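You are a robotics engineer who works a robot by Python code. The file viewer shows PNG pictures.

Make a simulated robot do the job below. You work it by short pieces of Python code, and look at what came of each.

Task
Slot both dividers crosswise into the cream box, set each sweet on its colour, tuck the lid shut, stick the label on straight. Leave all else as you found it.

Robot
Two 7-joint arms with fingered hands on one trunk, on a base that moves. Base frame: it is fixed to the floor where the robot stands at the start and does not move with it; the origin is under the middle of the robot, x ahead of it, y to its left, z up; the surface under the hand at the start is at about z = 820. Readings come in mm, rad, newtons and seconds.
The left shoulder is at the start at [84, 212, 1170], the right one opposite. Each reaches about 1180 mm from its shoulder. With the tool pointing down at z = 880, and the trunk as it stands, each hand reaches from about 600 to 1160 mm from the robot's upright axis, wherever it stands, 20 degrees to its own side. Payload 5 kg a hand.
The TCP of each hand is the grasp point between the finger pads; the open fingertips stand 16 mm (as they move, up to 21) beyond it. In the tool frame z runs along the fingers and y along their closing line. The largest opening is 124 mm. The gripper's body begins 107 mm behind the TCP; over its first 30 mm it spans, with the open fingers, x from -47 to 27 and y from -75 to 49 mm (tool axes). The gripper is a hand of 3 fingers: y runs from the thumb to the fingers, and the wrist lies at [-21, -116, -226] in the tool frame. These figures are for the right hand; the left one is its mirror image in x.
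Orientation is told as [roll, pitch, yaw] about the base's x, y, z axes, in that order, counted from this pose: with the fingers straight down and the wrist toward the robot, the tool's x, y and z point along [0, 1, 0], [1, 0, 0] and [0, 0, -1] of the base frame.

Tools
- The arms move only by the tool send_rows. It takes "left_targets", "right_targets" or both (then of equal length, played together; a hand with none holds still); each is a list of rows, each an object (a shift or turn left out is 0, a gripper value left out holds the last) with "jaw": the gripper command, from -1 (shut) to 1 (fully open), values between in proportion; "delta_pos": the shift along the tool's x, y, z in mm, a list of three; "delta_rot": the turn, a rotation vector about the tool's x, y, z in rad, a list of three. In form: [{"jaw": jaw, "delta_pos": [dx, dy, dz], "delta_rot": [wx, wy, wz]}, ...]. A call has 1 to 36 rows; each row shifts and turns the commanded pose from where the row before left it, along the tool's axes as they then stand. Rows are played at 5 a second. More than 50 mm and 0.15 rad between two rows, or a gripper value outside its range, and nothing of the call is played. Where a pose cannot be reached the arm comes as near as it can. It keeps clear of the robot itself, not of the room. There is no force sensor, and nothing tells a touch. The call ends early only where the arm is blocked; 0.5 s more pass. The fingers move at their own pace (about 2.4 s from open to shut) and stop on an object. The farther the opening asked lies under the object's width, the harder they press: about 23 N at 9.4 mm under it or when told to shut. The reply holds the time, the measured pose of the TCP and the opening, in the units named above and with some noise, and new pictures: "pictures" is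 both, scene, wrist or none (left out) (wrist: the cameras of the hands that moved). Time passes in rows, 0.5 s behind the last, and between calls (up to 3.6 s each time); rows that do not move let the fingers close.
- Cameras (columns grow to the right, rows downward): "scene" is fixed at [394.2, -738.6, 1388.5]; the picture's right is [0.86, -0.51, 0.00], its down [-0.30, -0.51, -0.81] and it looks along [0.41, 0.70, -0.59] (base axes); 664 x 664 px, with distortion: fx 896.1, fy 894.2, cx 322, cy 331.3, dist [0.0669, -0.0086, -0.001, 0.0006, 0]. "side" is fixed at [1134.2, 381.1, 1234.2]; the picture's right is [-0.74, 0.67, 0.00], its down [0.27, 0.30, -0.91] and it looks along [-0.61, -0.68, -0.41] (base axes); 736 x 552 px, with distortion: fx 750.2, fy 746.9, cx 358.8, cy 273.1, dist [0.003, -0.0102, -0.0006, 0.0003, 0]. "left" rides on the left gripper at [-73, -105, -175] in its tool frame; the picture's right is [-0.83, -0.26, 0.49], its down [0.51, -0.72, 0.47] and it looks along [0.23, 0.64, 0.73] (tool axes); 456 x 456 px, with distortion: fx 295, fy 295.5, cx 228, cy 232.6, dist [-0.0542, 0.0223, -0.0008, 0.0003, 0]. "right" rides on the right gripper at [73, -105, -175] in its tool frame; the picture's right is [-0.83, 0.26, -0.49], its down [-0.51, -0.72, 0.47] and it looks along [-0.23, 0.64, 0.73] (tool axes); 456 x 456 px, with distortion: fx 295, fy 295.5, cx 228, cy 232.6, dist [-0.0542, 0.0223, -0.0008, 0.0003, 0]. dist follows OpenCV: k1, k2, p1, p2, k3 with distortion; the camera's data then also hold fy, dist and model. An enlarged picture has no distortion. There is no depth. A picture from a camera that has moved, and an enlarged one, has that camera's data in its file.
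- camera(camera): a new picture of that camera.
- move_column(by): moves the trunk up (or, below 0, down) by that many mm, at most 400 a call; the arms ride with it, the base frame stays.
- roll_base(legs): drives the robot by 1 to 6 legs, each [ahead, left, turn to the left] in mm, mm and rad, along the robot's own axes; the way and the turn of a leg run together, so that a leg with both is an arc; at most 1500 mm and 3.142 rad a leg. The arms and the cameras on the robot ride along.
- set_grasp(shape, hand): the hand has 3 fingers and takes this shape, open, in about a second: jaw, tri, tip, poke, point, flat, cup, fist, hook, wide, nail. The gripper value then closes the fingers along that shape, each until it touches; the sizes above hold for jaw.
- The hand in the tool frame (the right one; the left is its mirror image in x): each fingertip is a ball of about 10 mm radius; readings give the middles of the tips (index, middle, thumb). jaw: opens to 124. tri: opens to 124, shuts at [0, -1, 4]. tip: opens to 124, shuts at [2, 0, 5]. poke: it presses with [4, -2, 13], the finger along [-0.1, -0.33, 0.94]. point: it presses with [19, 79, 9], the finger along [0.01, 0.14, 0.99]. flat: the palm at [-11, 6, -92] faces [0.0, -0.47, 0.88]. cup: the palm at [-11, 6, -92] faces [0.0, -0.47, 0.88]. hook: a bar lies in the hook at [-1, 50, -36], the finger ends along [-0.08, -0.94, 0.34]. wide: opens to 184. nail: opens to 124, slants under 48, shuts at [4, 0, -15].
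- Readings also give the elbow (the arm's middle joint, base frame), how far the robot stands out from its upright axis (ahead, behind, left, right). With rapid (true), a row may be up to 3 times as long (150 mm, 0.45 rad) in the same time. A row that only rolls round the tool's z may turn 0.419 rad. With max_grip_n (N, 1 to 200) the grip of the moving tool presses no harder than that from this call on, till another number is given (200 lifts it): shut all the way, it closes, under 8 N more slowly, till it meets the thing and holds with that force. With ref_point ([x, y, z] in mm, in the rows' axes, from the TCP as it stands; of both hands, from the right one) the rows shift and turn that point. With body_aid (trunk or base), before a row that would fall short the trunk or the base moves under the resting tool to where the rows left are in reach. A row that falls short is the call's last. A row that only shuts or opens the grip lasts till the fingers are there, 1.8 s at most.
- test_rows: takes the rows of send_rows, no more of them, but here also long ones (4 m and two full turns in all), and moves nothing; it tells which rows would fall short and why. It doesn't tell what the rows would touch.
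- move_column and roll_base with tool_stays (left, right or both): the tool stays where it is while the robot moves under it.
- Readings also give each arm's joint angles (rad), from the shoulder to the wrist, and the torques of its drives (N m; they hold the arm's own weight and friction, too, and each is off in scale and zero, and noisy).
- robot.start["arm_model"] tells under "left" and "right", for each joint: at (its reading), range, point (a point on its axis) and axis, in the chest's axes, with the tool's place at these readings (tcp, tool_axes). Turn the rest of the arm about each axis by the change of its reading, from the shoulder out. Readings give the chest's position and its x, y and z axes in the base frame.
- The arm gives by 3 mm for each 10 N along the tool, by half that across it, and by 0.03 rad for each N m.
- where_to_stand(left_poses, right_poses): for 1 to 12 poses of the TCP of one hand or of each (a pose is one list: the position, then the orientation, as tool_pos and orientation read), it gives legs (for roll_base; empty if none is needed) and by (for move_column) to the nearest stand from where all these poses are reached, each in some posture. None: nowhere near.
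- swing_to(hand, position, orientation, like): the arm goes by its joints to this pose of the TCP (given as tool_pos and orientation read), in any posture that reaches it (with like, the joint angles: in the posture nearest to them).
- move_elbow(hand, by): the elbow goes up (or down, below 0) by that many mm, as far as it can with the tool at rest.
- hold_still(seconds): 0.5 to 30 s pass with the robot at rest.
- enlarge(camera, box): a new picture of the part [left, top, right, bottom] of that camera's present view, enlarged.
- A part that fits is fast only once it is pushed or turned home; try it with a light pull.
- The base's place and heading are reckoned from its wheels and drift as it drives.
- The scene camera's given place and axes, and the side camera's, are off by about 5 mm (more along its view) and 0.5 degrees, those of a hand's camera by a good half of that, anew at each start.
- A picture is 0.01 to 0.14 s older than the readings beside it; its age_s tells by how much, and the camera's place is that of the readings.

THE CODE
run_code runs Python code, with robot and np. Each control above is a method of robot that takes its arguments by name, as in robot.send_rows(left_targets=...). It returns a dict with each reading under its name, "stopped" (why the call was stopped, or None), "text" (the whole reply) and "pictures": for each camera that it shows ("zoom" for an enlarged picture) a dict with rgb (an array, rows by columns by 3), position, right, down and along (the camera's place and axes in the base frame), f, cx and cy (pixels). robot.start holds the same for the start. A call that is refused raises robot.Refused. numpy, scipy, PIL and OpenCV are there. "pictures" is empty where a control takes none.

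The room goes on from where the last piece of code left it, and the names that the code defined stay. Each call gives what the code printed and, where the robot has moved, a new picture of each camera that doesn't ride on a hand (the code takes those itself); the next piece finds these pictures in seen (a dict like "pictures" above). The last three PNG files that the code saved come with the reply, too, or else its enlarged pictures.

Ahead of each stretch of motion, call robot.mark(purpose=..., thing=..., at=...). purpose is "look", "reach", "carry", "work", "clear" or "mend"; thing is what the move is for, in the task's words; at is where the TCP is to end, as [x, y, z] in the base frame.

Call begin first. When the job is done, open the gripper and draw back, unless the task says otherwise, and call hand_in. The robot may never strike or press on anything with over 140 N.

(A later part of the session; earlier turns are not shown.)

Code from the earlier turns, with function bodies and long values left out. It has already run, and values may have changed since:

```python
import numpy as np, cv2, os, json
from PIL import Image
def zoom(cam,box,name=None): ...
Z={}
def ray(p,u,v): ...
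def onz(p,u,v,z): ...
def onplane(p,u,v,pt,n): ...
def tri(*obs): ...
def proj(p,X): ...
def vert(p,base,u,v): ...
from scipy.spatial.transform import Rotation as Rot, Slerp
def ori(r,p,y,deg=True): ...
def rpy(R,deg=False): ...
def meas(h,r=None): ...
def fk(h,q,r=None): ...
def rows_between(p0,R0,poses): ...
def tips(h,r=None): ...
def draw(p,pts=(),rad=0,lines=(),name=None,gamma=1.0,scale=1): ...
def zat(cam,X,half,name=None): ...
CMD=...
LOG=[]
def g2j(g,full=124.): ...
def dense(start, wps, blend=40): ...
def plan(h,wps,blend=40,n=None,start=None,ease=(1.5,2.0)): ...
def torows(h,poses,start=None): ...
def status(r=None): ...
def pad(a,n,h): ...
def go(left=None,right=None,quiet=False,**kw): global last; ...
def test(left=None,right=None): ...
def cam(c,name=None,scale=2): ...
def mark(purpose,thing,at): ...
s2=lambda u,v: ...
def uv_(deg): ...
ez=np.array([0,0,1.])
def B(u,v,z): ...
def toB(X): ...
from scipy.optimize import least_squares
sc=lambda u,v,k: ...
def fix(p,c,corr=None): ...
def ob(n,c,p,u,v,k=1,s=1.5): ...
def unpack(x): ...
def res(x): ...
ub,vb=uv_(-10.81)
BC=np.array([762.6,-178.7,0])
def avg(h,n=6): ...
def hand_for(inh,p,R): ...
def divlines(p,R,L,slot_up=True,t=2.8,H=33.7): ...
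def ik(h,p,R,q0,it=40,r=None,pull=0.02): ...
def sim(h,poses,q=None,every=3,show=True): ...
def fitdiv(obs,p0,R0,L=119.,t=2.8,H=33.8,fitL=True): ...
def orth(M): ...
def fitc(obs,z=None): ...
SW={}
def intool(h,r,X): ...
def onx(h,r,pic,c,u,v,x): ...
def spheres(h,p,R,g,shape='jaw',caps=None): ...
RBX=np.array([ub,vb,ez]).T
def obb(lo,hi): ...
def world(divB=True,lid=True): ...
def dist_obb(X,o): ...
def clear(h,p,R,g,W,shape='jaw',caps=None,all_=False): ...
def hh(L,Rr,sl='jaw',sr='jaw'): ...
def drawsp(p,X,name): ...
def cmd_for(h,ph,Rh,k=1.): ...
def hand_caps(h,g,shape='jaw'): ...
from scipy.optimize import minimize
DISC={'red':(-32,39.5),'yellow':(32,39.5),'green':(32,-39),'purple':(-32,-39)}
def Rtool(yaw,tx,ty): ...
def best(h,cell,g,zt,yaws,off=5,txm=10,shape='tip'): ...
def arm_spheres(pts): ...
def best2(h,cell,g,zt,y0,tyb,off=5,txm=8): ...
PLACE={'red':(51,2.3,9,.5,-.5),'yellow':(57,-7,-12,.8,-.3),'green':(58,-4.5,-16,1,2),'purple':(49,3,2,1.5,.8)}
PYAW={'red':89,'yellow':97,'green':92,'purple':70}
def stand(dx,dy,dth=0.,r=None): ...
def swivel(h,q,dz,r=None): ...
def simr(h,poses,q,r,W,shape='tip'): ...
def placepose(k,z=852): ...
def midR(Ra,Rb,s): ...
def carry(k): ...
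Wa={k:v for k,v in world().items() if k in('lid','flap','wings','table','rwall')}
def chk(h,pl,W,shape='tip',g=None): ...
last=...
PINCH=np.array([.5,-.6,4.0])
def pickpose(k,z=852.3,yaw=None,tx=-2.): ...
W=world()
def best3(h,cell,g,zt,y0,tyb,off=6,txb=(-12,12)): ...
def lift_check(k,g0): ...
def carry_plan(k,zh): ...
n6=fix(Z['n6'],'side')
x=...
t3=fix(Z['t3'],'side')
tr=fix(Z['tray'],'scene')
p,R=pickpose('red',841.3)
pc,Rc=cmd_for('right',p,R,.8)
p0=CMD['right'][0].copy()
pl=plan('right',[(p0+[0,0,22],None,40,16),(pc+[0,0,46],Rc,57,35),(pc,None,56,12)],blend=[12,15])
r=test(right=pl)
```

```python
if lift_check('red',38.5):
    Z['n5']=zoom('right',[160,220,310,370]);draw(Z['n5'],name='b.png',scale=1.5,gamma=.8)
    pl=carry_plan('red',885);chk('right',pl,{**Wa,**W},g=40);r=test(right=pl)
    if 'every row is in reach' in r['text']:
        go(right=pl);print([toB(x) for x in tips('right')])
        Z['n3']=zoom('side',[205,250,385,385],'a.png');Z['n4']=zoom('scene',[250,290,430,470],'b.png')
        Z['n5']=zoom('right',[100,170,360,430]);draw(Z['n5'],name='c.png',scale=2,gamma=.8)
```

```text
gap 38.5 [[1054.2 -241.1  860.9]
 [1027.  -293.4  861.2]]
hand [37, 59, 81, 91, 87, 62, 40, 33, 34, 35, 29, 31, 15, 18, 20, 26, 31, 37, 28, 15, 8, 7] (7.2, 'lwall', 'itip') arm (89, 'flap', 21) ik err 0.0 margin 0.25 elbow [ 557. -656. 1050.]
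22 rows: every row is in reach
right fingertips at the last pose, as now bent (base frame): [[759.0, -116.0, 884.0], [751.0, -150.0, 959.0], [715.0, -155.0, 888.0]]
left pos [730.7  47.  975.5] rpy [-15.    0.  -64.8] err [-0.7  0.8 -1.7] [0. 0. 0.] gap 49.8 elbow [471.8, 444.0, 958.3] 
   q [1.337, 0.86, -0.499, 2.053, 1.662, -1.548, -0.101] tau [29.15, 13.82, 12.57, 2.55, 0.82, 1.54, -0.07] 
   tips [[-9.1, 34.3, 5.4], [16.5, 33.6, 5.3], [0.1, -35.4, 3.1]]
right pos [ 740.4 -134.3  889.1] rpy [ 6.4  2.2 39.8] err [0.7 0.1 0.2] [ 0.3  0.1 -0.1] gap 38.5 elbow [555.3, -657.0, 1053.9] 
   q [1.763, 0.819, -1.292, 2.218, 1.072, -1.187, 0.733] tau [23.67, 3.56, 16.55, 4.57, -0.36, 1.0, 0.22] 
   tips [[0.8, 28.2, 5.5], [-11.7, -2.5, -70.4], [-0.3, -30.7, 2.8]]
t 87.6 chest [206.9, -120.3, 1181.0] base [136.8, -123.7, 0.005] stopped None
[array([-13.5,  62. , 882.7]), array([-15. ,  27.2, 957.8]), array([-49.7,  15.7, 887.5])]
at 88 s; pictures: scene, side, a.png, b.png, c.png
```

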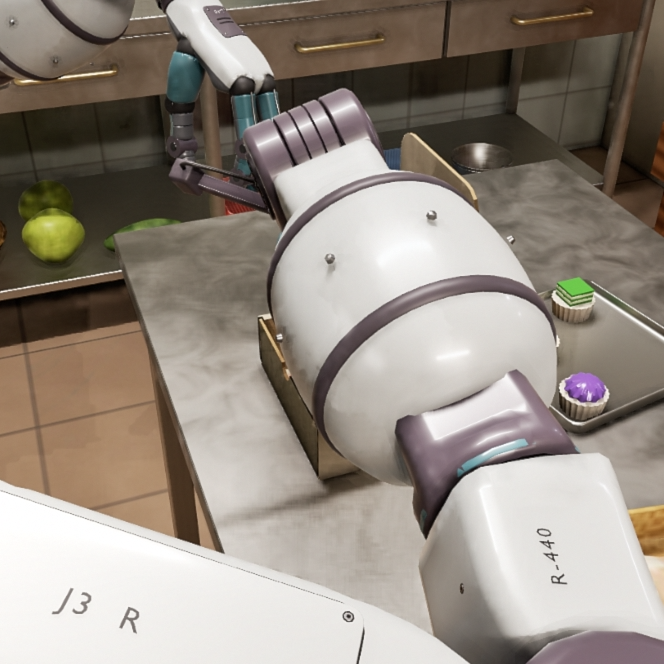

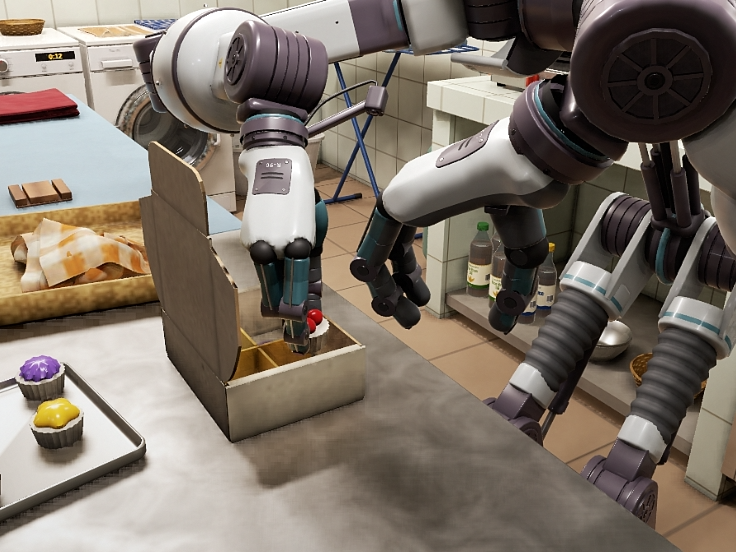

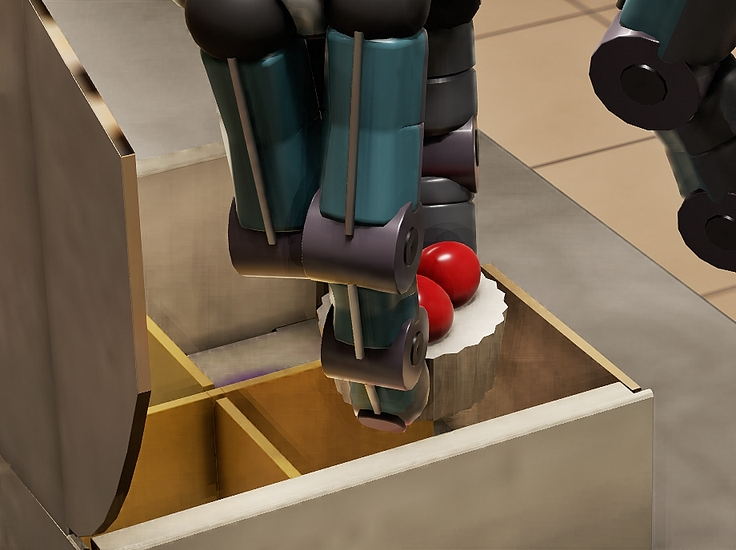

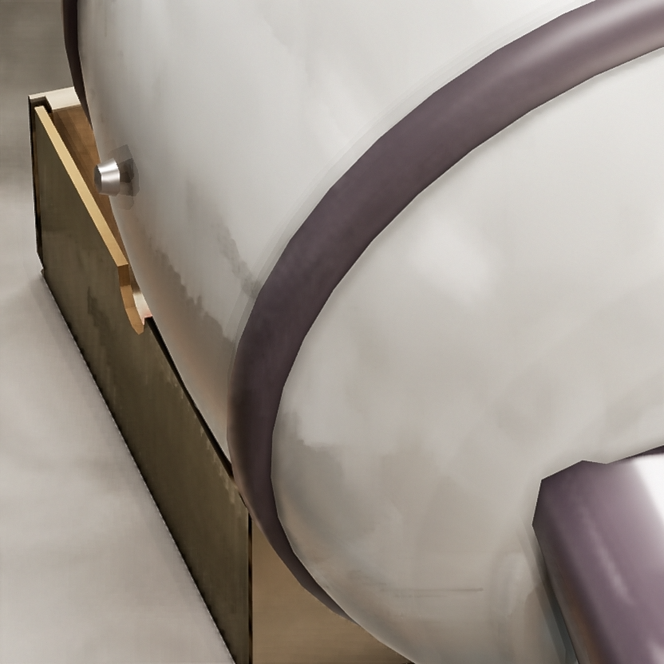

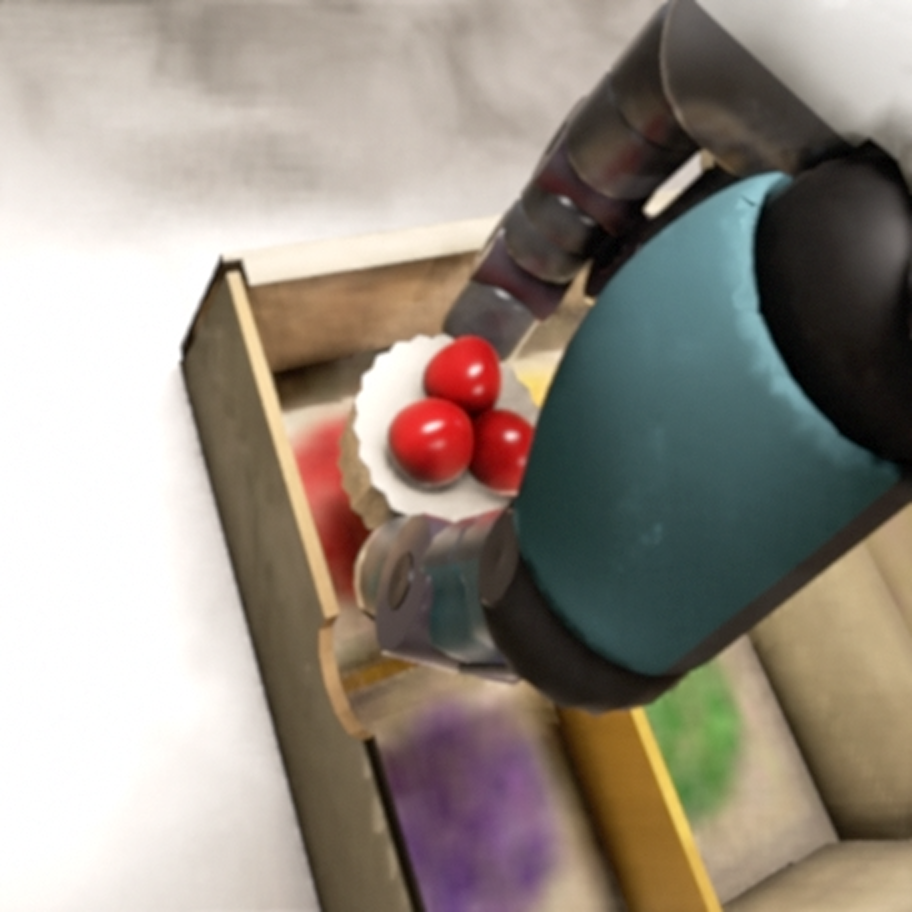

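```python
W['A']=obb([.8,-72,823],[3.6,69.5,857]);W['B']=obb([-58.3,-2.4,823],[61.5,.5,857])
for zt in(842,845,848):
    for g in(39,43):
        x,c=best3('right','red',g,zt,[50],(-2,14),txb=(-6,6));print(zt,g,x,c)
p,R=meas('right');print(clear('right',p-[0,0,43.5],R,40,W,'tip',all_=True)[:5])
draw(fix(Z['n3'],'side'),name='a.png');drawsp(fix(Z['n3'],'side'),spheres('right',p,R,40,'tip')[0],'a.png');drawsp(fix(Z['n5'],'right'),spheres('right',p,R,40,'tip')[0][:40],'b.png')
```

```text
842 39 [50.2 -1.3  7.5  0.1  2.9] [(-1.5, 'B', 'tip'), (-1.3, 'lwall', 'ipip'), (-1.2, 'A', 'idip'), (-1.2, 'front', 'tip'), (37.4, 'lid', 'palm2')]
842 43 [50.5 -0.5  6.9 -0.1  2.4] [(-2.2, 'B', 'tip'), (-2.2, 'lwall', 'ipip'), (-1.9, 'A', 'idip'), (-1.9, 'front', 'tip'), (37.4, 'lid', 'palm2')]
845 39 [51.6  1.8  9.7 -1.   0.3] [(-0.3, 'B', 'ttip'), (-0.0, 'A', 'idip'), (0.0, 'lwall', 'imid'), (0.1, 'front', 'tip'), (32.6, 'lid', 'palm2')]
845 43 [51.5 -0.1  7.7 -0.   0.9] [(-1.1, 'B', 'ttip'), (-0.9, 'A', 'idip'), (-0.9, 'front', 'tip'), (-0.9, 'lwall', 'idip'), (36.0, 'lid', 'palm2')]
848 39 [51.7 -0.9  6.7  1.4  0.2] [(0.6, 'B', 'ttip'), (0.8, 'A', 'idip'), (0.8, 'front', 'tip'), (0.8, 'lwall', 'idip'), (36.5, 'lid', 'palm2')]
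848 43 [51.2 -1.3  9.6  0.9  0.9] [(-0.2, 'B', 'ttip'), (-0.1, 'lwall', 'idip'), (0.0, 'front', 'tip'), (0.1, 'A', 'itip'), (33.8, 'lid', 'palm2')]
[(-3.3, 'lwall', 'ipip'), (-2.3, 'A', 'idip'), (-1.7, 'B', 'tip'), (0.0, 'front', 'tip'), (34.6, 'lid', 'palm2')]
at 88 s; pictures: a.png, b.png
```

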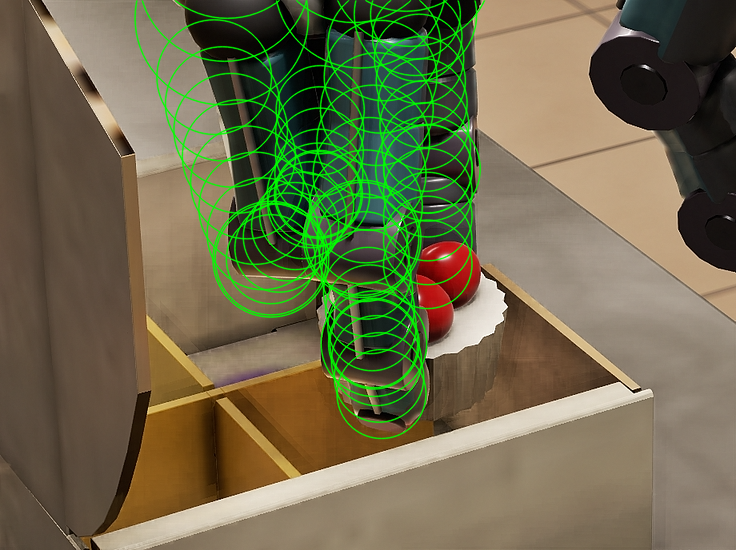

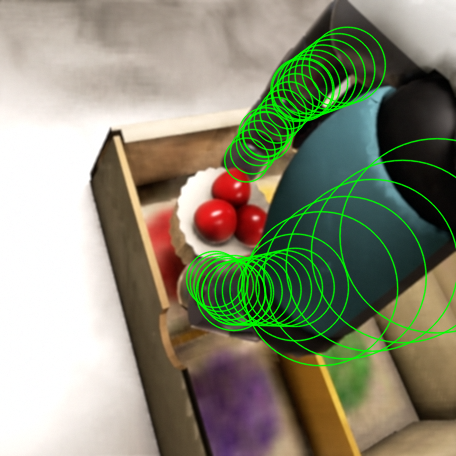

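```python
PLACE['red']=(51.3,-.5,7.5,-.2,1.0)
p,R=placepose('red',844.3);pc,Rc=cmd_for('right',p,R,.7)
pl=plan('right',[(pc+[0,0,22],Rc,0,12),(pc,None,0,8)],blend=5)
mark('carry','red sweet',pc)
go(right=pl);print([toB(x) for x in tips('right')])
Z['n3']=zoom('side',[205,270,385,405],'a.png');Z['n4']=zoom('scene',[250,290,430,470],'b.png')
Z['n5']=zoom('right',[100,170,360,430]);draw(Z['n5'],name='c.png',scale=2,gamma=.7)
```

```text
left pos [730.8  46.9 975.7] rpy [-15.    0.  -64.8] err [-0.6  0.7 -1.5] [0. 0. 0.] gap 49.8 elbow [471.8, 444.0, 958.3] 
   q [1.337, 0.86, -0.499, 2.053, 1.662, -1.548, -0.101] tau [29.28, 13.74, 12.46, 2.38, 0.71, 1.53, 0.0] 
   tips [[-9.1, 34.3, 5.4], [16.5, 33.6, 5.3], [0.1, -35.4, 3.1]]
right pos [ 737.3 -133.9  849. ] rpy [ 7.3 -0.6 40.5] err [-1.9 -0.5  0.9] [ 0.2 -0.1 -0.1] gap 38.4 elbow [537.3, -667.4, 1029.1] 
   q [1.674, 0.845, -1.304, 2.222, 0.976, -1.087, 0.719] tau [21.86, 4.29, 15.97, 6.61, -0.37, 1.16, 0.07] 
   tips [[0.8, 28.2, 5.5], [-11.7, -2.5, -70.4], [-0.3, -30.7, 2.8]]
t 89.2 chest [206.9, -120.3, 1181.0] base [136.8, -123.8, 0.005] stopped None
[array([-16.7,  62.2, 844. ]), array([-19.2,  23.8, 917.3]), array([-52.5,  15.4, 845.8])]
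at 89 s; pictures: scene, side, a.png, b.png, c.png
```

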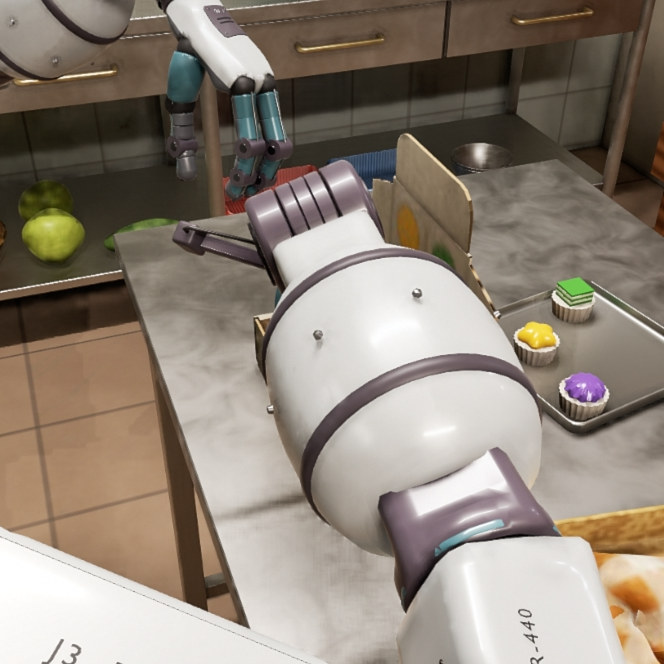

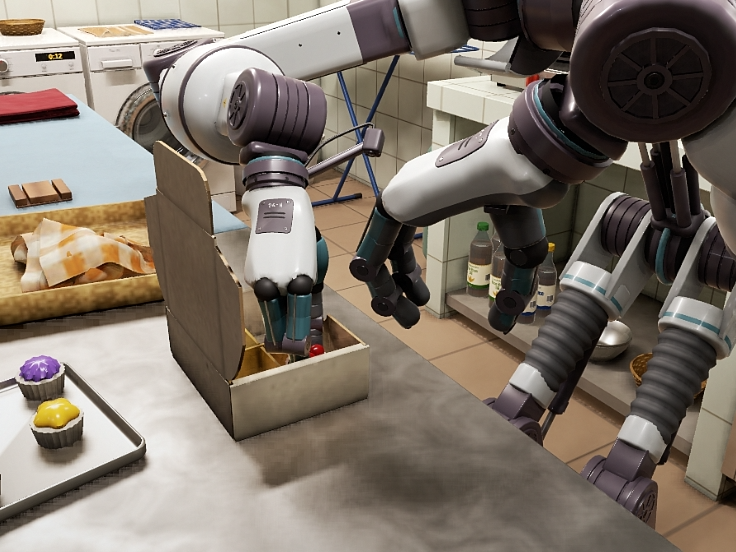

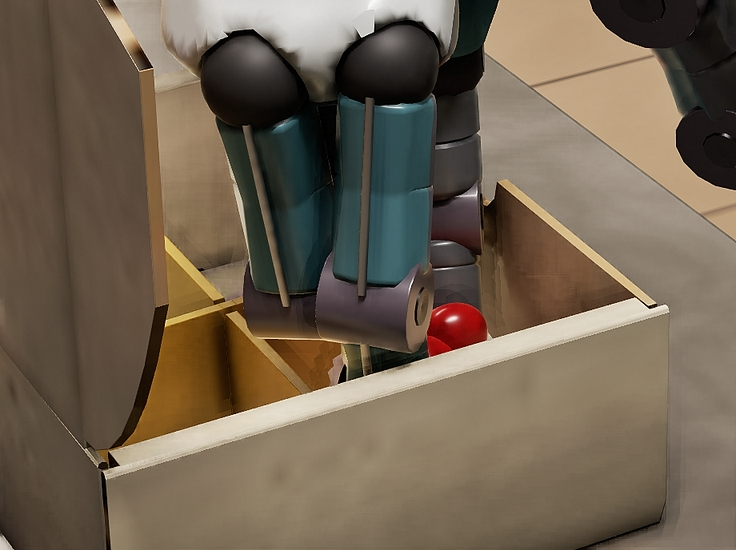

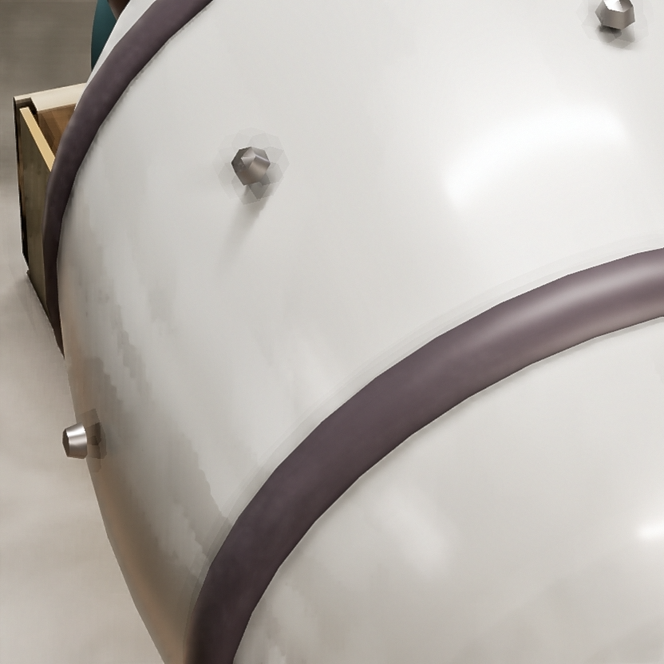

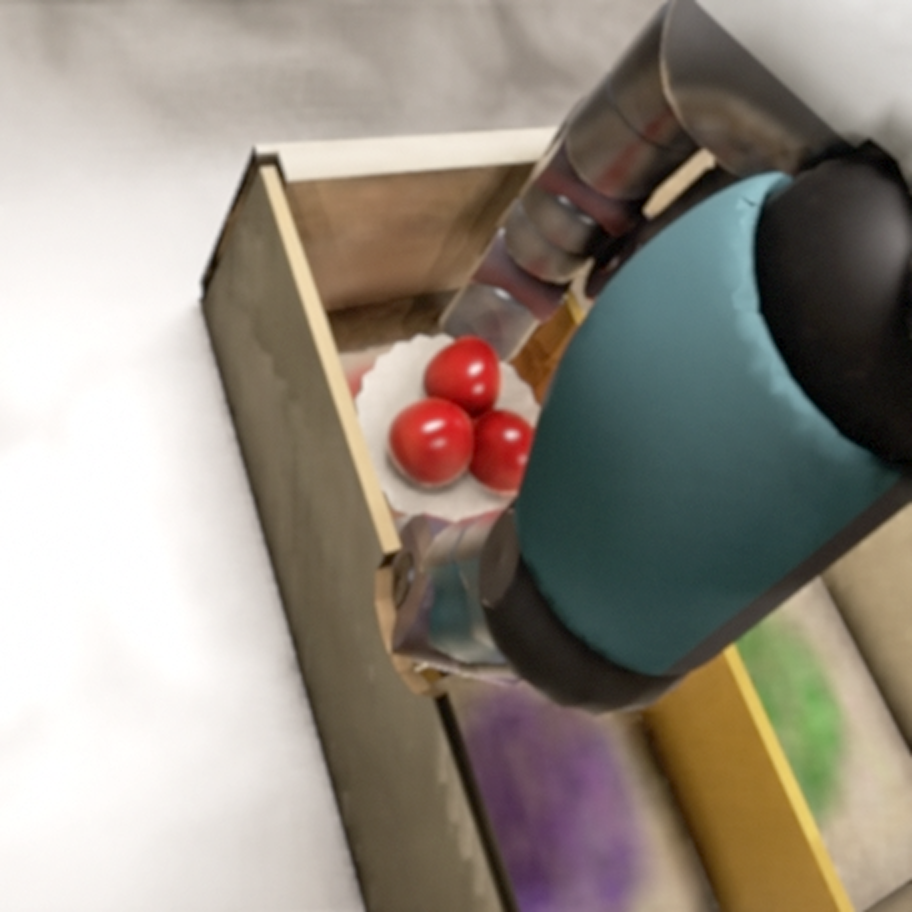

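```python
def leave_plan(nxt,hz=40,yaw=None,g=45.):
    p0,R0_=CMD['right'][0].copy(),CMD['right'][1]
    p,R=nxt
    w=[(p0+[0,0,36],None,g,12),(p0+[0,0,74]-4*ub,None,g+2,28),(B(5,-205,935),midR(R0_,R,.2),56,45),(B(165,-200,930),midR(R0_,R,.85),56,45),(p+[0,0,hz+22],R,56,40),(p+[0,0,hz],None,56,22)]
    return plan('right',w,blend=[5,25,50,50,15],start=[p0,R0_,g])
p0,R0_=CMD['right'][0].copy(),CMD['right'][1]
mark('clear','red sweet',p0+[0,0,74])
go(right=[(p0+1.0*ub+[0,0,-1],R0_,45.)]*2,quiet=True);print(last['right_finger_gap'])
PLACE['yellow']=(56,-5,-11,1,-.5);PYAW['yellow']=100
nx=pickpose('yellow',841.5)
pl=leave_plan(nx);chk('right',pl,{**Wa,**W})
go(right=pl[:5],quiet=True)
Z['n5']=zoom('right',[100,170,360,430]);draw(Z['n5'],name='c.png',scale=2,gamma=.7)
Z['n3']=zoom('side',[205,270,385,405],'a.png')
print(last['right_finger_gap'],meas('right')[0])
```

```text
42.2
hand [-1, -1, 0, 4, 23, 33, 29, 24, 20, 28, 28, 24, 26, 25, 23, 34, 64, 69, 68, 52, 43, 39] (-1.3, 'lwall', 'idip') arm (75, 'wings', 21) ik err 0.0 margin 0.24 elbow [ 595. -616. 1059.]
46.0 [ 733.9 -136.8  915.6]
at 92 s; pictures: scene, side, c.png, a.png
```

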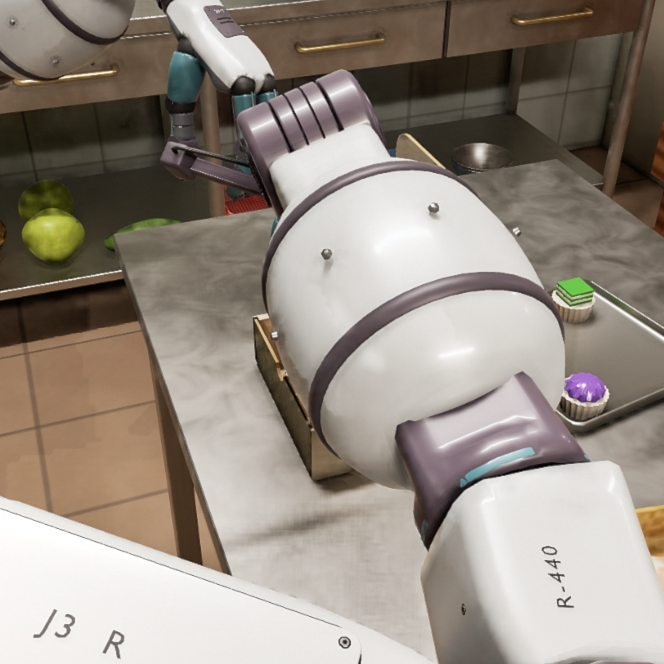

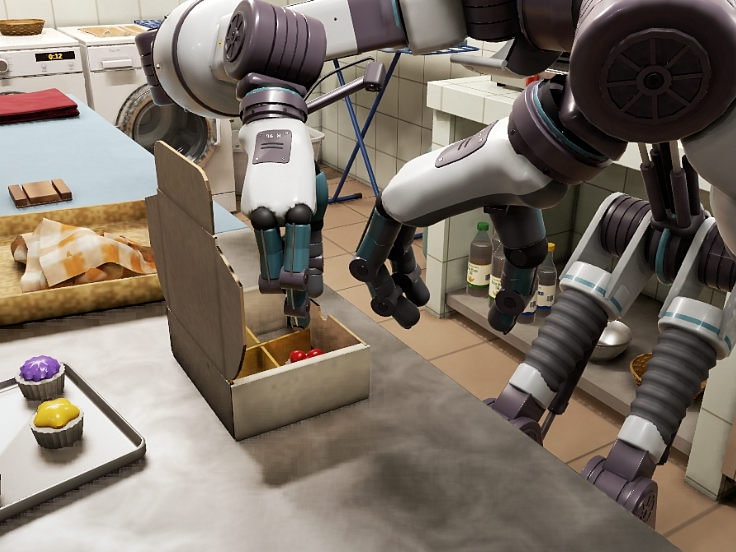

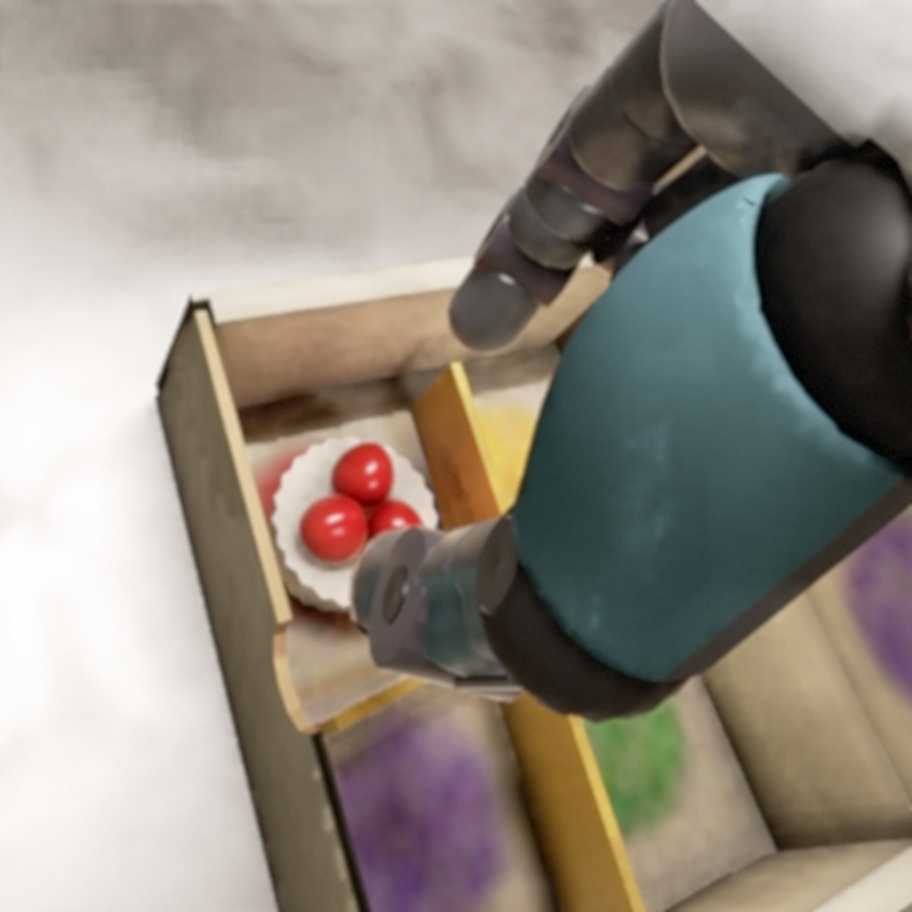

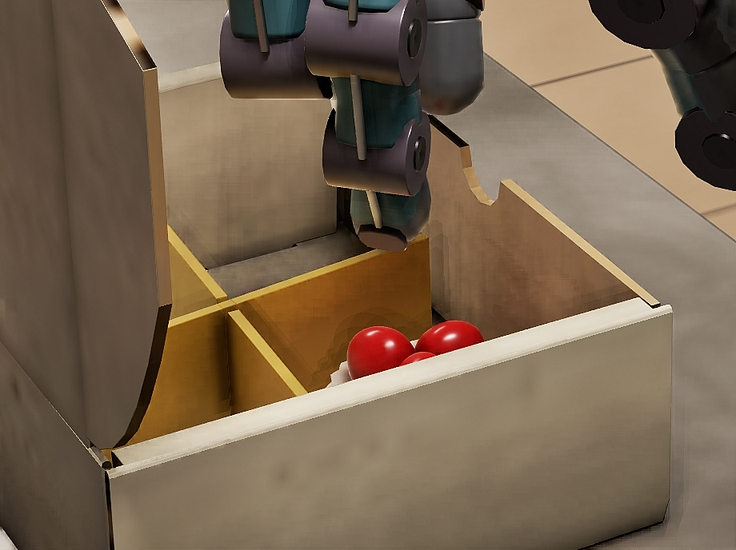

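```python
rest=plan('right',[(B(-2,-208,935),midR(CMD['right'][1],nx[1],.2),56,45),(B(165,-200,930),midR(CMD['right'][1],nx[1],.85),56,45),(nx[0]+[0,0,62],nx[1],56,40),(nx[0]+[0,0,40],None,56,22)],blend=[50,50,15])
chk('right',rest,{**Wa,**W})
mark('reach','yellow sweet',nx[0])
go(right=rest)
Z['o1']=zoom('scene',[240,275,480,505]);draw(Z['o1'],name='a.png',scale=1.5)
Z['o2']=zoom('side',[150,260,390,450]);draw(Z['o2'],name='b.png',scale=1.5)
Hn=cam('right');draw(fix(Hn,'right'),list(SW.values()),23,name='c.png',scale=2)
```

```text
hand [24, 30, 27, 27, 23, 29, 28, 26, 26, 25, 23, 37, 65, 69, 67, 52, 43, 39] (22.9, 'basket', 'ttip') arm (76, 'wings', 17) ik err 0.0 margin 0.24 elbow [ 595. -616. 1059.]
left pos [730.7  47.1 975.7] rpy [-15.    0.  -64.8] err [-0.7  0.9 -1.5] [0. 0. 0.] gap 49.8 elbow [474.6, 442.2, 961.4] 
   q [1.335, 0.86, -0.499, 2.053, 1.662, -1.548, -0.103] tau [29.12, 14.07, 12.86, 1.82, 0.81, 1.64, -0.09] 
   tips [[-9.1, 34.3, 5.4], [16.5, 33.6, 5.3], [0.1, -35.4, 3.1]]
right pos [ 955.8 -213.2  886.8] rpy [-11.2  -2.   89.6] err [-2.1 -1.1  1.3] [ 0.  -0.2  0. ] gap 55.3 elbow [593.2, -619.1, 1059.1] 
   q [1.798, 0.71, -1.208, 1.541, 1.705, -1.108, -0.922] tau [29.46, 3.29, 18.23, 4.61, 0.99, 0.84, 0.08] 
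   tips [[-0.2, 37.0, 4.6], [-12.9, -4.4, -57.1], [0.4, -39.1, 3.7]]
t 96.0 chest [206.0, -121.0, 1181.4] base [136.8, -123.8, 0.005] stopped None
at 96 s; pictures: scene, side, a.png, b.png, c.png
```

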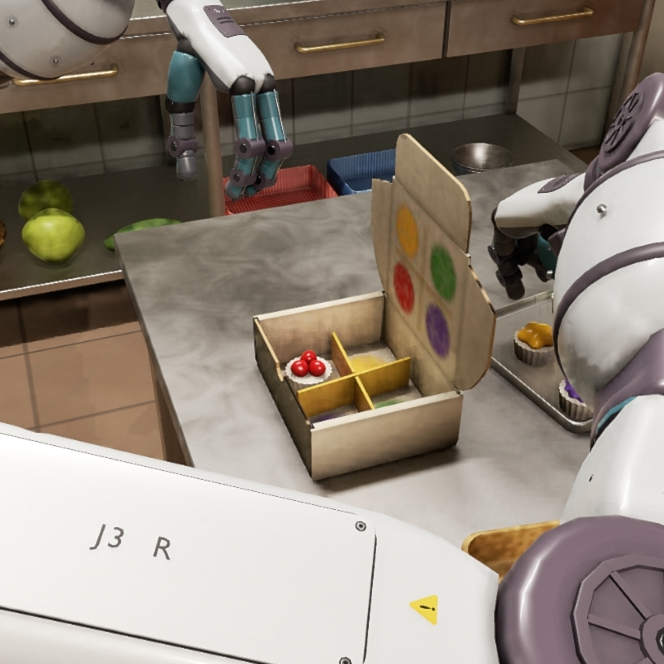

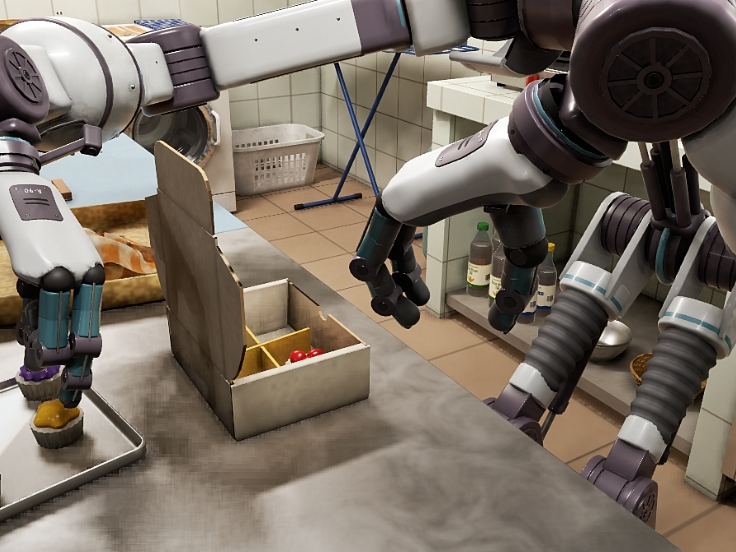

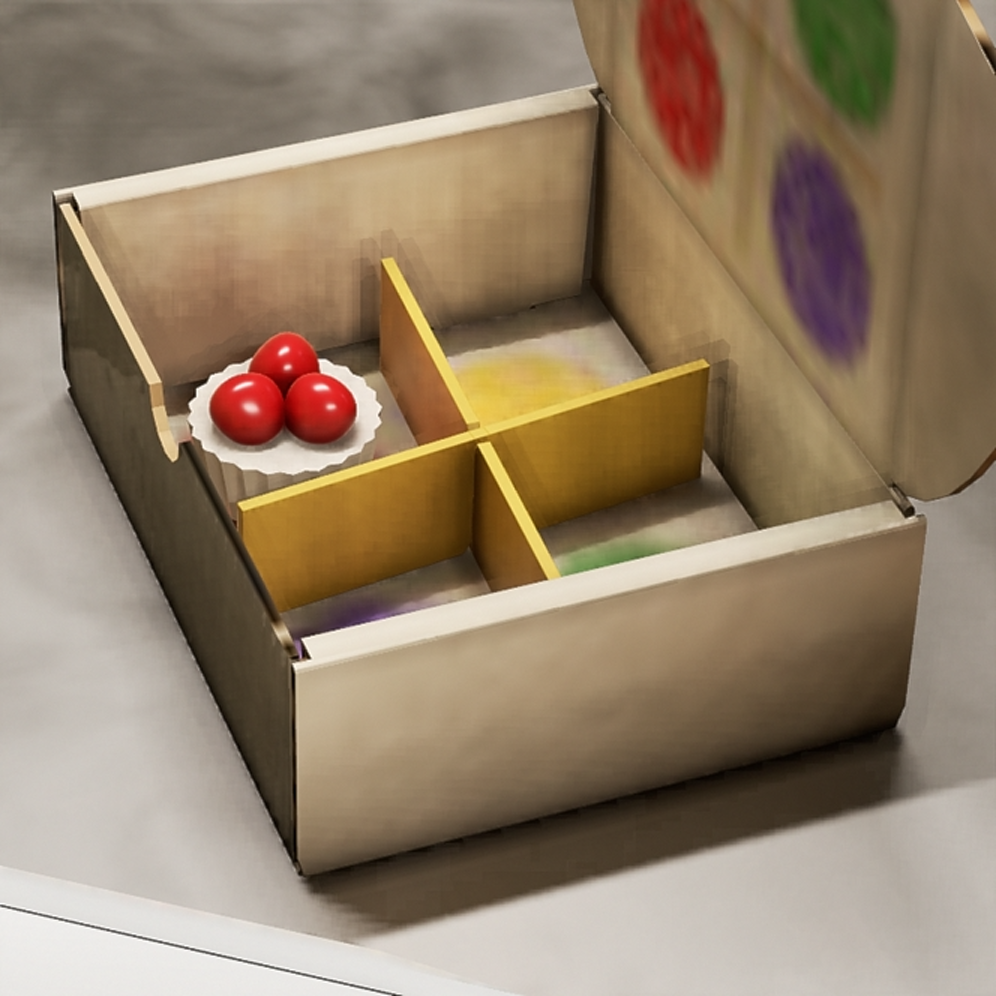

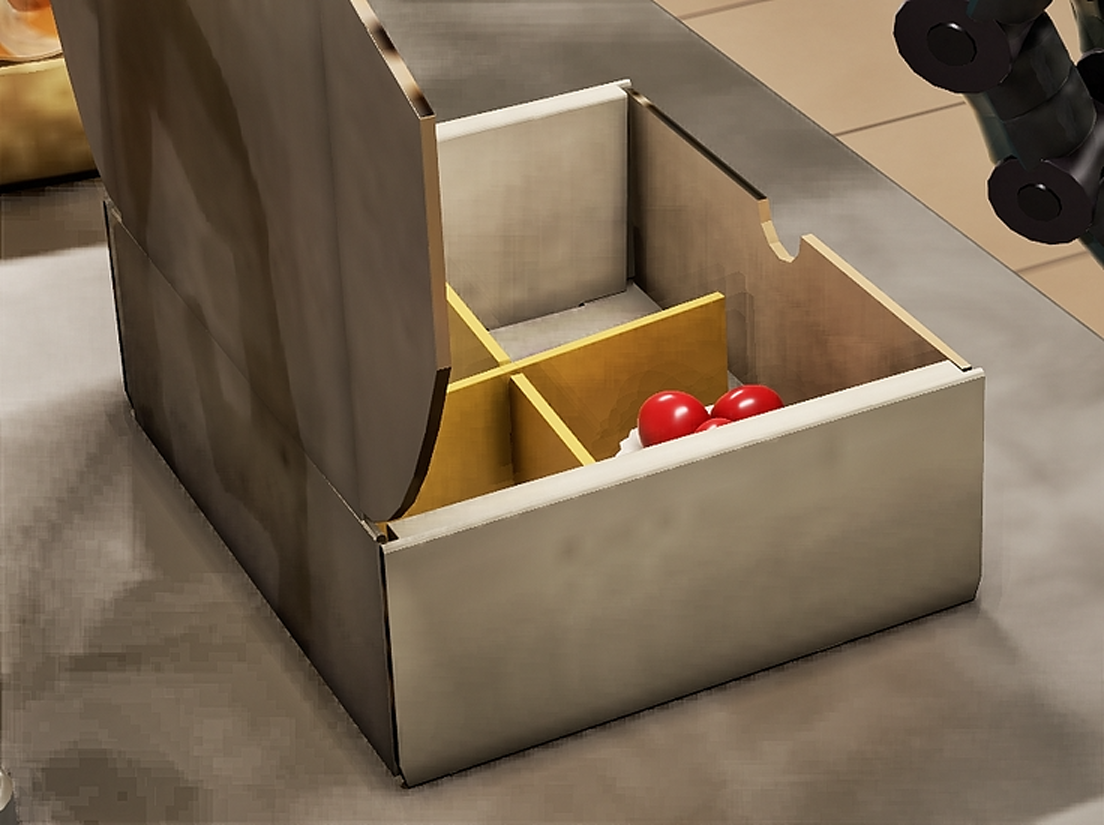

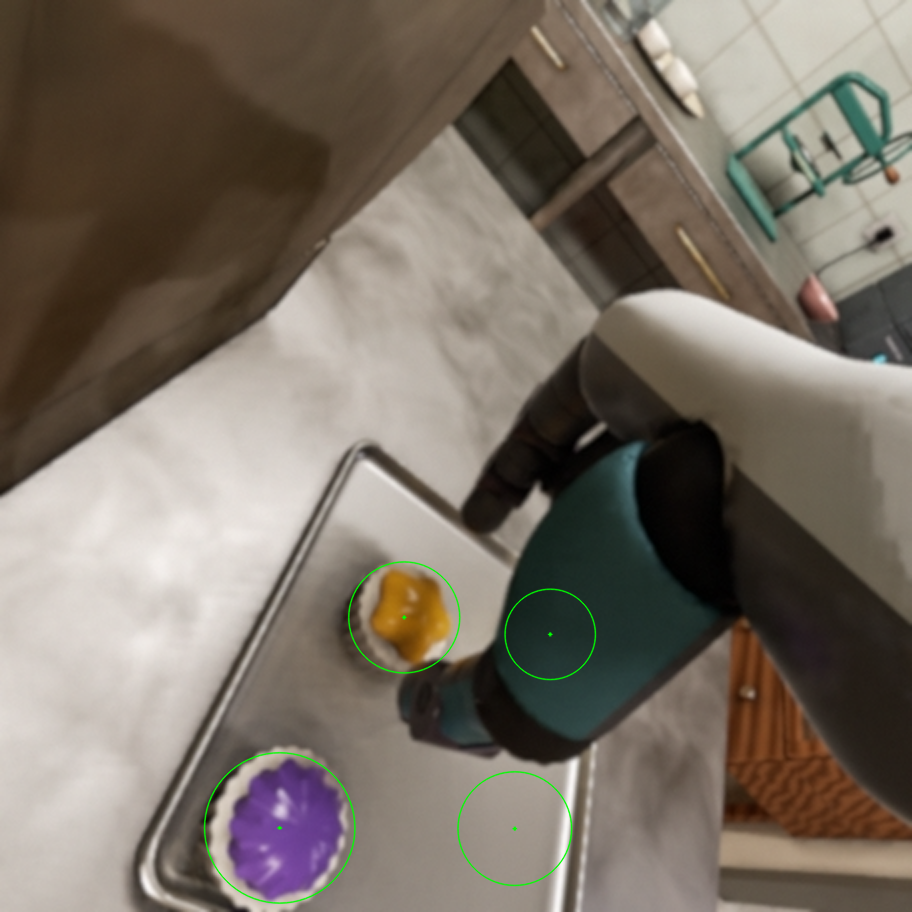

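```python
BYAW=-10.81
def setbox(obs):
    global BC,ub,vb,RBX,BYAW
    M={'FL':(-70.3,89.05),'BL':(70.3,89.05),'BR':(70.3,-89.05),'FR':(-70.3,-89.05)}
    def f(x):
        u,v=uv_(x[2]);return np.concatenate([proj(p,np.array([x[0],x[1],880.4])+M[n][0]*u+M[n][1]*v)[0]-uv for n,p,uv in obs])
    s=least_squares(f,[BC[0],BC[1],BYAW],loss='soft_l1');BC=np.array([s.x[0],s.x[1],0]);BYAW=s.x[2];ub,vb=uv_(BYAW);RBX=np.array([ub,vb,ez]).T
    print('box',BC,'yaw %.2f'%BYAW,'rms %.1f'%np.sqrt(np.mean(s.fun**2)))
def Rtool(yaw,tx,ty): return ori(0,0,yaw+BYAW)@Rot.from_euler('YX',[ty,tx],degrees=True).as_matrix()
def setcross(c,angA,angB):
    global W,Wa
    W=world();del W['floor'],W['table']
    for k,a,hf in(('A',angA,[1.4,70.5,17]),('B',angB,[59.8,1.4,17])):
        u,v=uv_(a);W[k]=(np.r_[c[:2],840],np.array([u,v,ez]).T,np.array(hf))
    bk=Wa['basket'];Wa={k:v for k,v in world().items() if k in('lid','flap','wings','table','rwall')};Wa['basket']=bk
a=fix(Z['o1'],'scene');b=fix(Z['o2'],'side');s15=lambda u,v:np.array(sc(u,v,1.5))
setbox([('FL',a,s15(52,192)),('BR',a,s15(926,517)),('FR',a,s15(295,666)),('BL',a,s15(597,86)),('FL',b,s15(985,370)),('BL',b,s15(383,548)),('FR',b,s15(629,79))])
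pts=[onz(a,*s15(u,v),857) for u,v in[(387,260),(480,435),(553,576),(240,505),(705,363)]];print([toB(x) for x in pts])
ang=lambda d:np.degrees(np.arctan2(d[1],d[0]))
angA=ang(pts[0]-pts[2])-90;angB=ang(pts[4]-pts[3]);print(angA-BYAW,angB-BYAW)
setcross(pts[1],angA,angB)
print('red',toB(np.r_[fitc([(a,[s15(*x) for x in[(188,413),(200,447),(245,470),(300,472),(350,455),(378,425),(378,398),(345,368),(215,378)]])],843)[0][:2],843]))
for cell in('yellow','green','purple'):
  for zt in(846,852,858):
    x,c=best3('right',cell,43,zt,[50,65],(-25,15),txb=(-9,9),off=8);print(cell,zt,x,c)
```

```text
box [ 757.7 -176.5    0. ] yaw -11.23 rms 1.3
[array([  6.3,  66.5, 857. ]), array([  3. ,  -4.2, 857. ]), array([  0.1, -55.1, 857. ]), array([-56.2,  -9.3, 857. ]), array([ 62.1,   3. , 857. ])]
-2.9156247770221757 5.965482489919728
red [-30.9  35.  843. ]
yellow 846 [62.9 -3.  -5.6 -1.9 -1.7] [(-4.1, 'B', 'ttip'), (-4.1, 'lwall', 'imid'), (-3.8, 'A', 'ttip'), (-3.1, 'lid', 'mpip'), (-3.1, 'wings', 'mpip')]
yellow 852 [ 59.6  -8.1 -11.3   1.3  -1.4] [(-2.5, 'B', 'ttip'), (-2.5, 'lwall', 'idip'), (-2.3, 'A', 'ttip'), (-1.5, 'lid', 'mpip'), (-1.5, 'wings', 'mpip')]
yellow 858 [ 58.7  -8.8 -11.5   0.3  -2.4] [(-1.2, 'lwall', 'idip'), (-1.1, 'A', 'ttip'), (-1.1, 'B', 'ttip'), (-0.3, 'lid', 'mpip'), (-0.3, 'wings', 'mpip')]
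green 846 [ 56.5  -3.8 -11.3  -0.5   1. ] [(-4.0, 'A', 'tip'), (-3.9, 'B', 'idip'), (-3.8, 'rwall', 'tip'), (-3.2, 'lid', 'mpip'), (-3.2, 'wings', 'mpip')]
green 852 [ 53.5  -4.4 -22.6   3.1   0.5] [(-1.1, 'A', 'ttip'), (-1.0, 'B', 'itip'), (-1.0, 'rwall', 'tip'), (-0.3, 'lid', 'mpip'), (-0.3, 'wings', 'mpip')]
green 858 [ 52.4  -4.  -24.9   1.9   1.3] [(0.8, 'A', 'ttip'), (1.0, 'B', 'itip'), (1.0, 'rwall', 'tip'), (1.6, 'lid', 'mpip'), (1.6, 'wings', 'mpip')]
purple 846 [46.5 -3.1  1.2  3.3 -0.5] [(-3.0, 'B', 'itip'), (-3.0, 'front', 'tip'), (-2.9, 'A', 'itip'), (-2.9, 'rwall', 'tip'), (43.3, 'lid', 'mprox')]
purple 852 [45.6  2.6  5.5  1.8 -0.3] [(-2.1, 'B', 'itip'), (-2.1, 'front', 'tip'), (-2.0, 'A', 'itip'), (-2.0, 'rwall', 'tip'), (33.6, 'lid', 'palm2')]
purple 858 [46.2  9.   1.7  0.4 -2.9] [(-0.4, 'front', 'tip'), (-0.3, 'A', 'itip'), (-0.3, 'B', 'itip'), (-0.3, 'rwall', 'tip'), (32.4, 'lid', 'palm2')]
at 96 s; pictures: none, as the robot has not moved
```

```python
_sph=spheres
HOUS={'idip':(9.9,10.4),'ipip':(11,11.2),'tip':(10.7,12.3),'mdip':(9.9,10.4),'mpip':(11,11.2)}
def spheres(h,p,R,g,shape='jaw',caps=None):
    out=[];nm=[]
    for n,a,b,r in (caps or hand_caps(h,g,shape)):
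        if n in HOUS:
            rc,hl=HOUS[n]
            for x in(-hl+2,0,hl-2):
                for t in np.arange(0,6.28,.45): out.append(np.r_[p+R@(a+[x,(rc-2)*np.cos(t),(rc-2)*np.sin(t)]),2.2]);nm.append(n)
            continue
        k=max(1,int(np.ceil(np.linalg.norm(b-a)/(r*.6))))
        for s in (np.linspace(0,1,k+1) if np.linalg.norm(b-a)>0 else [0]):
            out.append(np.r_[p+R@(a+(b-a)*s),r]);nm.append(n)
    return np.array(out),nm
Wk=W;setcross(B(2,0,857),BYAW,BYAW);Wid=W;W=Wk
for nmW,WW in(('now',Wk),('ideal',Wid)):
  W=WW
  for cell in('yellow','green','purple'):
    for zt in(850,855,860):
      x,c=best3('right',cell,43,zt,[50,75,100],(-25,15),txb=(-12,12),off=8);print(nmW,cell,zt,x,c[:4])
W=Wk
```

```text
now yellow 850 [64.2 -1.6 -5.6 -3.6 -2.9] [(-3.7, 'B', 'ttip'), (-3.6, 'lwall', 'idip'), (-3.1, 'A', 'ttip'), (-2.7, 'lid', 'mpip')]
now yellow 855 [62.1 -6.5 -8.1 -2.3 -2.8] [(-2.6, 'B', 'ttip'), (-2.5, 'lwall', 'idip'), (-2.3, 'A', 'ttip'), (-1.6, 'lid', 'mpip')]
now yellow 860 [114.1  10.6 -14.4   0.4  -5.6] [(-0.5, 'B', 'ttip'), (-0.4, 'A', 'idip'), (-0.3, 'lwall', 'idip'), (1.1, 'flap', 'wrist')]
now green 850 [ 55.   -2.4 -11.3  -1.    2.4] [(-3.4, 'B', 'itip'), (-3.4, 'lid', 'mpip'), (-3.4, 'rwall', 'tip'), (-3.4, 'wings', 'mpip')]
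now green 855 [ 55.   -6.  -19.7   0.9   3.4] [(-2.1, 'B', 'itip'), (-2.1, 'rwall', 'tip'), (-1.0, 'A', 'ttip'), (-0.4, 'lid', 'mpip')]
now green 860 [ 59.5   6.8 -22.3  -4.2  -2.3] [(0.5, 'B', 'itip'), (0.5, 'rwall', 'tip'), (1.5, 'A', 'ttip'), (1.5, 'lid', 'mpip')]
now purple 850 [43.4  0.1  5.8  1.5  1.4] [(-2.7, 'A', 'itip'), (-2.7, 'rwall', 'tip'), (-2.6, 'B', 'itip'), (-2.6, 'front', 'tmid')]
now purple 855 [44.3  7.1 -0.4  1.  -1.1] [(-2.4, 'front', 'tip'), (-1.9, 'B', 'itip'), (-1.6, 'A', 'itip'), (-1.4, 'rwall', 'tip')]
now purple 860 [47.2  4.3 -5.7  1.6 -0.9] [(-2.4, 'front', 'tip'), (-1.0, 'B', 'itip'), (-0.5, 'rwall', 'tip'), (-0.2, 'A', 'itip')]
ideal yellow 850 [ 57.1  -2.  -10.1  -1.1  -2.4] [(-3.9, 'A', 'ttip'), (-3.9, 'B', 'ttip'), (-3.9, 'lwall', 'imid'), (-3.4, 'lid', 'mpip')]
ideal yellow 855 [ 56.6  -7.  -12.4  -1.   -2. ] [(-3.1, 'A', 'ttip'), (-3.1, 'B', 'ttip'), (-3.0, 'lwall', 'idip'), (-2.2, 'lid', 'mpip')]
ideal yellow 860 [120.   12.  -17.7   5.1  -5.2] [(0.9, 'B', 'ttip'), (1.1, 'lwall', 'idip'), (1.2, 'A', 'idip'), (2.3, 'flap', 'wrist')]
ideal green 850 [ 55.6  -1.8 -13.3   0.3   1.6] [(-3.8, 'A', 'ttip'), (-3.7, 'B', 'itip'), (-3.7, 'rwall', 'tip'), (-3.5, 'lid', 'mpip')]
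ideal green 855 [ 54.   -2.2 -23.9   1.3   0.8] [(-1.9, 'A', 'ttip'), (-1.6, 'B', 'itip'), (-1.6, 'rwall', 'tip'), (-0.9, 'lid', 'mpip')]
ideal green 860 [ 60.6   7.5 -22.6  -3.1  -2.1] [(0.0, 'B', 'itip'), (0.8, 'rwall', 'tip'), (0.9, 'lid', 'mpip'), (0.9, 'wings', 'mpip')]
ideal purple 850 [50.4  1.4 -4.4  2.3  1.7] [(-2.8, 'front', 'tip'), (-2.4, 'B', 'itip'), (-2.4, 'rwall', 'tip'), (-0.3, 'A', 'idip')]
ideal purple 855 [49.4  1.8 -5.   0.9  2.1] [(-2.5, 'front', 'ttip'), (-1.1, 'rwall', 'tip'), (-0.9, 'B', 'itip'), (1.0, 'A', 'itip')]
ideal purple 860 [48.5 12.   3.8 -0.7 -0.7] [(1.6, 'front', 'tip'), (1.7, 'A', 'idip'), (1.7, 'B', 'itip'), (1.7, 'rwall', 'tip')]
at 96 s; pictures: none, as the robot has not moved
```

```python
def best4(h,cell,g,zt,y0,tyb,off=9,txb=(-11,11),bias={'A':1.5,'B':1.5,'lid':3.5,'wings':3.5,'flap':8}):
    X0,nm=spheres(h,np.zeros(3),np.eye(3),g,'tip');X0[:,:3]-=PINCH*[1 if h=='right' else -1,1,1]
    def cl(x,full=False):
        R=Rtool(*x[:3]);X=X0.copy();X[:,:3]=X0[:,:3]@R.T+B(DISC[cell][0]+x[3],DISC[cell][1]+x[4],zt)
        ds={k:dist_obb(X,o) for k,o in W.items()}
        if full: return sorted([(round(float(d.min()),1),k,nm[d.argmin()]) for k,d in ds.items()])[:6]
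        m=np.array([d.min()-bias.get(k,0) for k,d in ds.items()]);return np.log(np.exp(-m*1.5).sum())/1.5+0.001*x[2]**2+.004*(x[3]**2+x[4]**2)
    out=[]
    for y in y0:
      for ty in np.linspace(tyb[0]+3,tyb[1]-3,3):
        s=minimize(cl,[y,0,ty,0,0],method='SLSQP',bounds=[(y-20,y+20),txb,tyb,(-off,off),(-off,off)],options={'eps':.05,'maxiter':100})
        out.append((s.fun,s.x))
    out.sort(key=lambda a:a[0]);return out[0][1],cl(out[0][1],True)
for zt in(852,855):
    x,c=best4('right','yellow',42,zt,[55,75],(-22,0));print(zt,x,c)
```

```text
852 [ 64.4  -2.5 -11.9  -2.3  -2.9] [(-3.9, 'lwall', 'idip'), (-2.5, 'B', 'ttip'), (-2.1, 'A', 'ttip'), (0.6, 'lid', 'mpip'), (0.6, 'wings', 'mpip'), (8.3, 'back', 'mpip')]
855 [ 60.4  -3.2 -18.7  -0.3  -3.8] [(-3.2, 'lwall', 'idip'), (-1.7, 'B', 'ttip'), (-1.4, 'A', 'ttip'), (1.3, 'lid', 'mpip'), (1.3, 'wings', 'mpip'), (11.0, 'back', 'itip')]
at 96 s; pictures: none, as the robot has not moved
```

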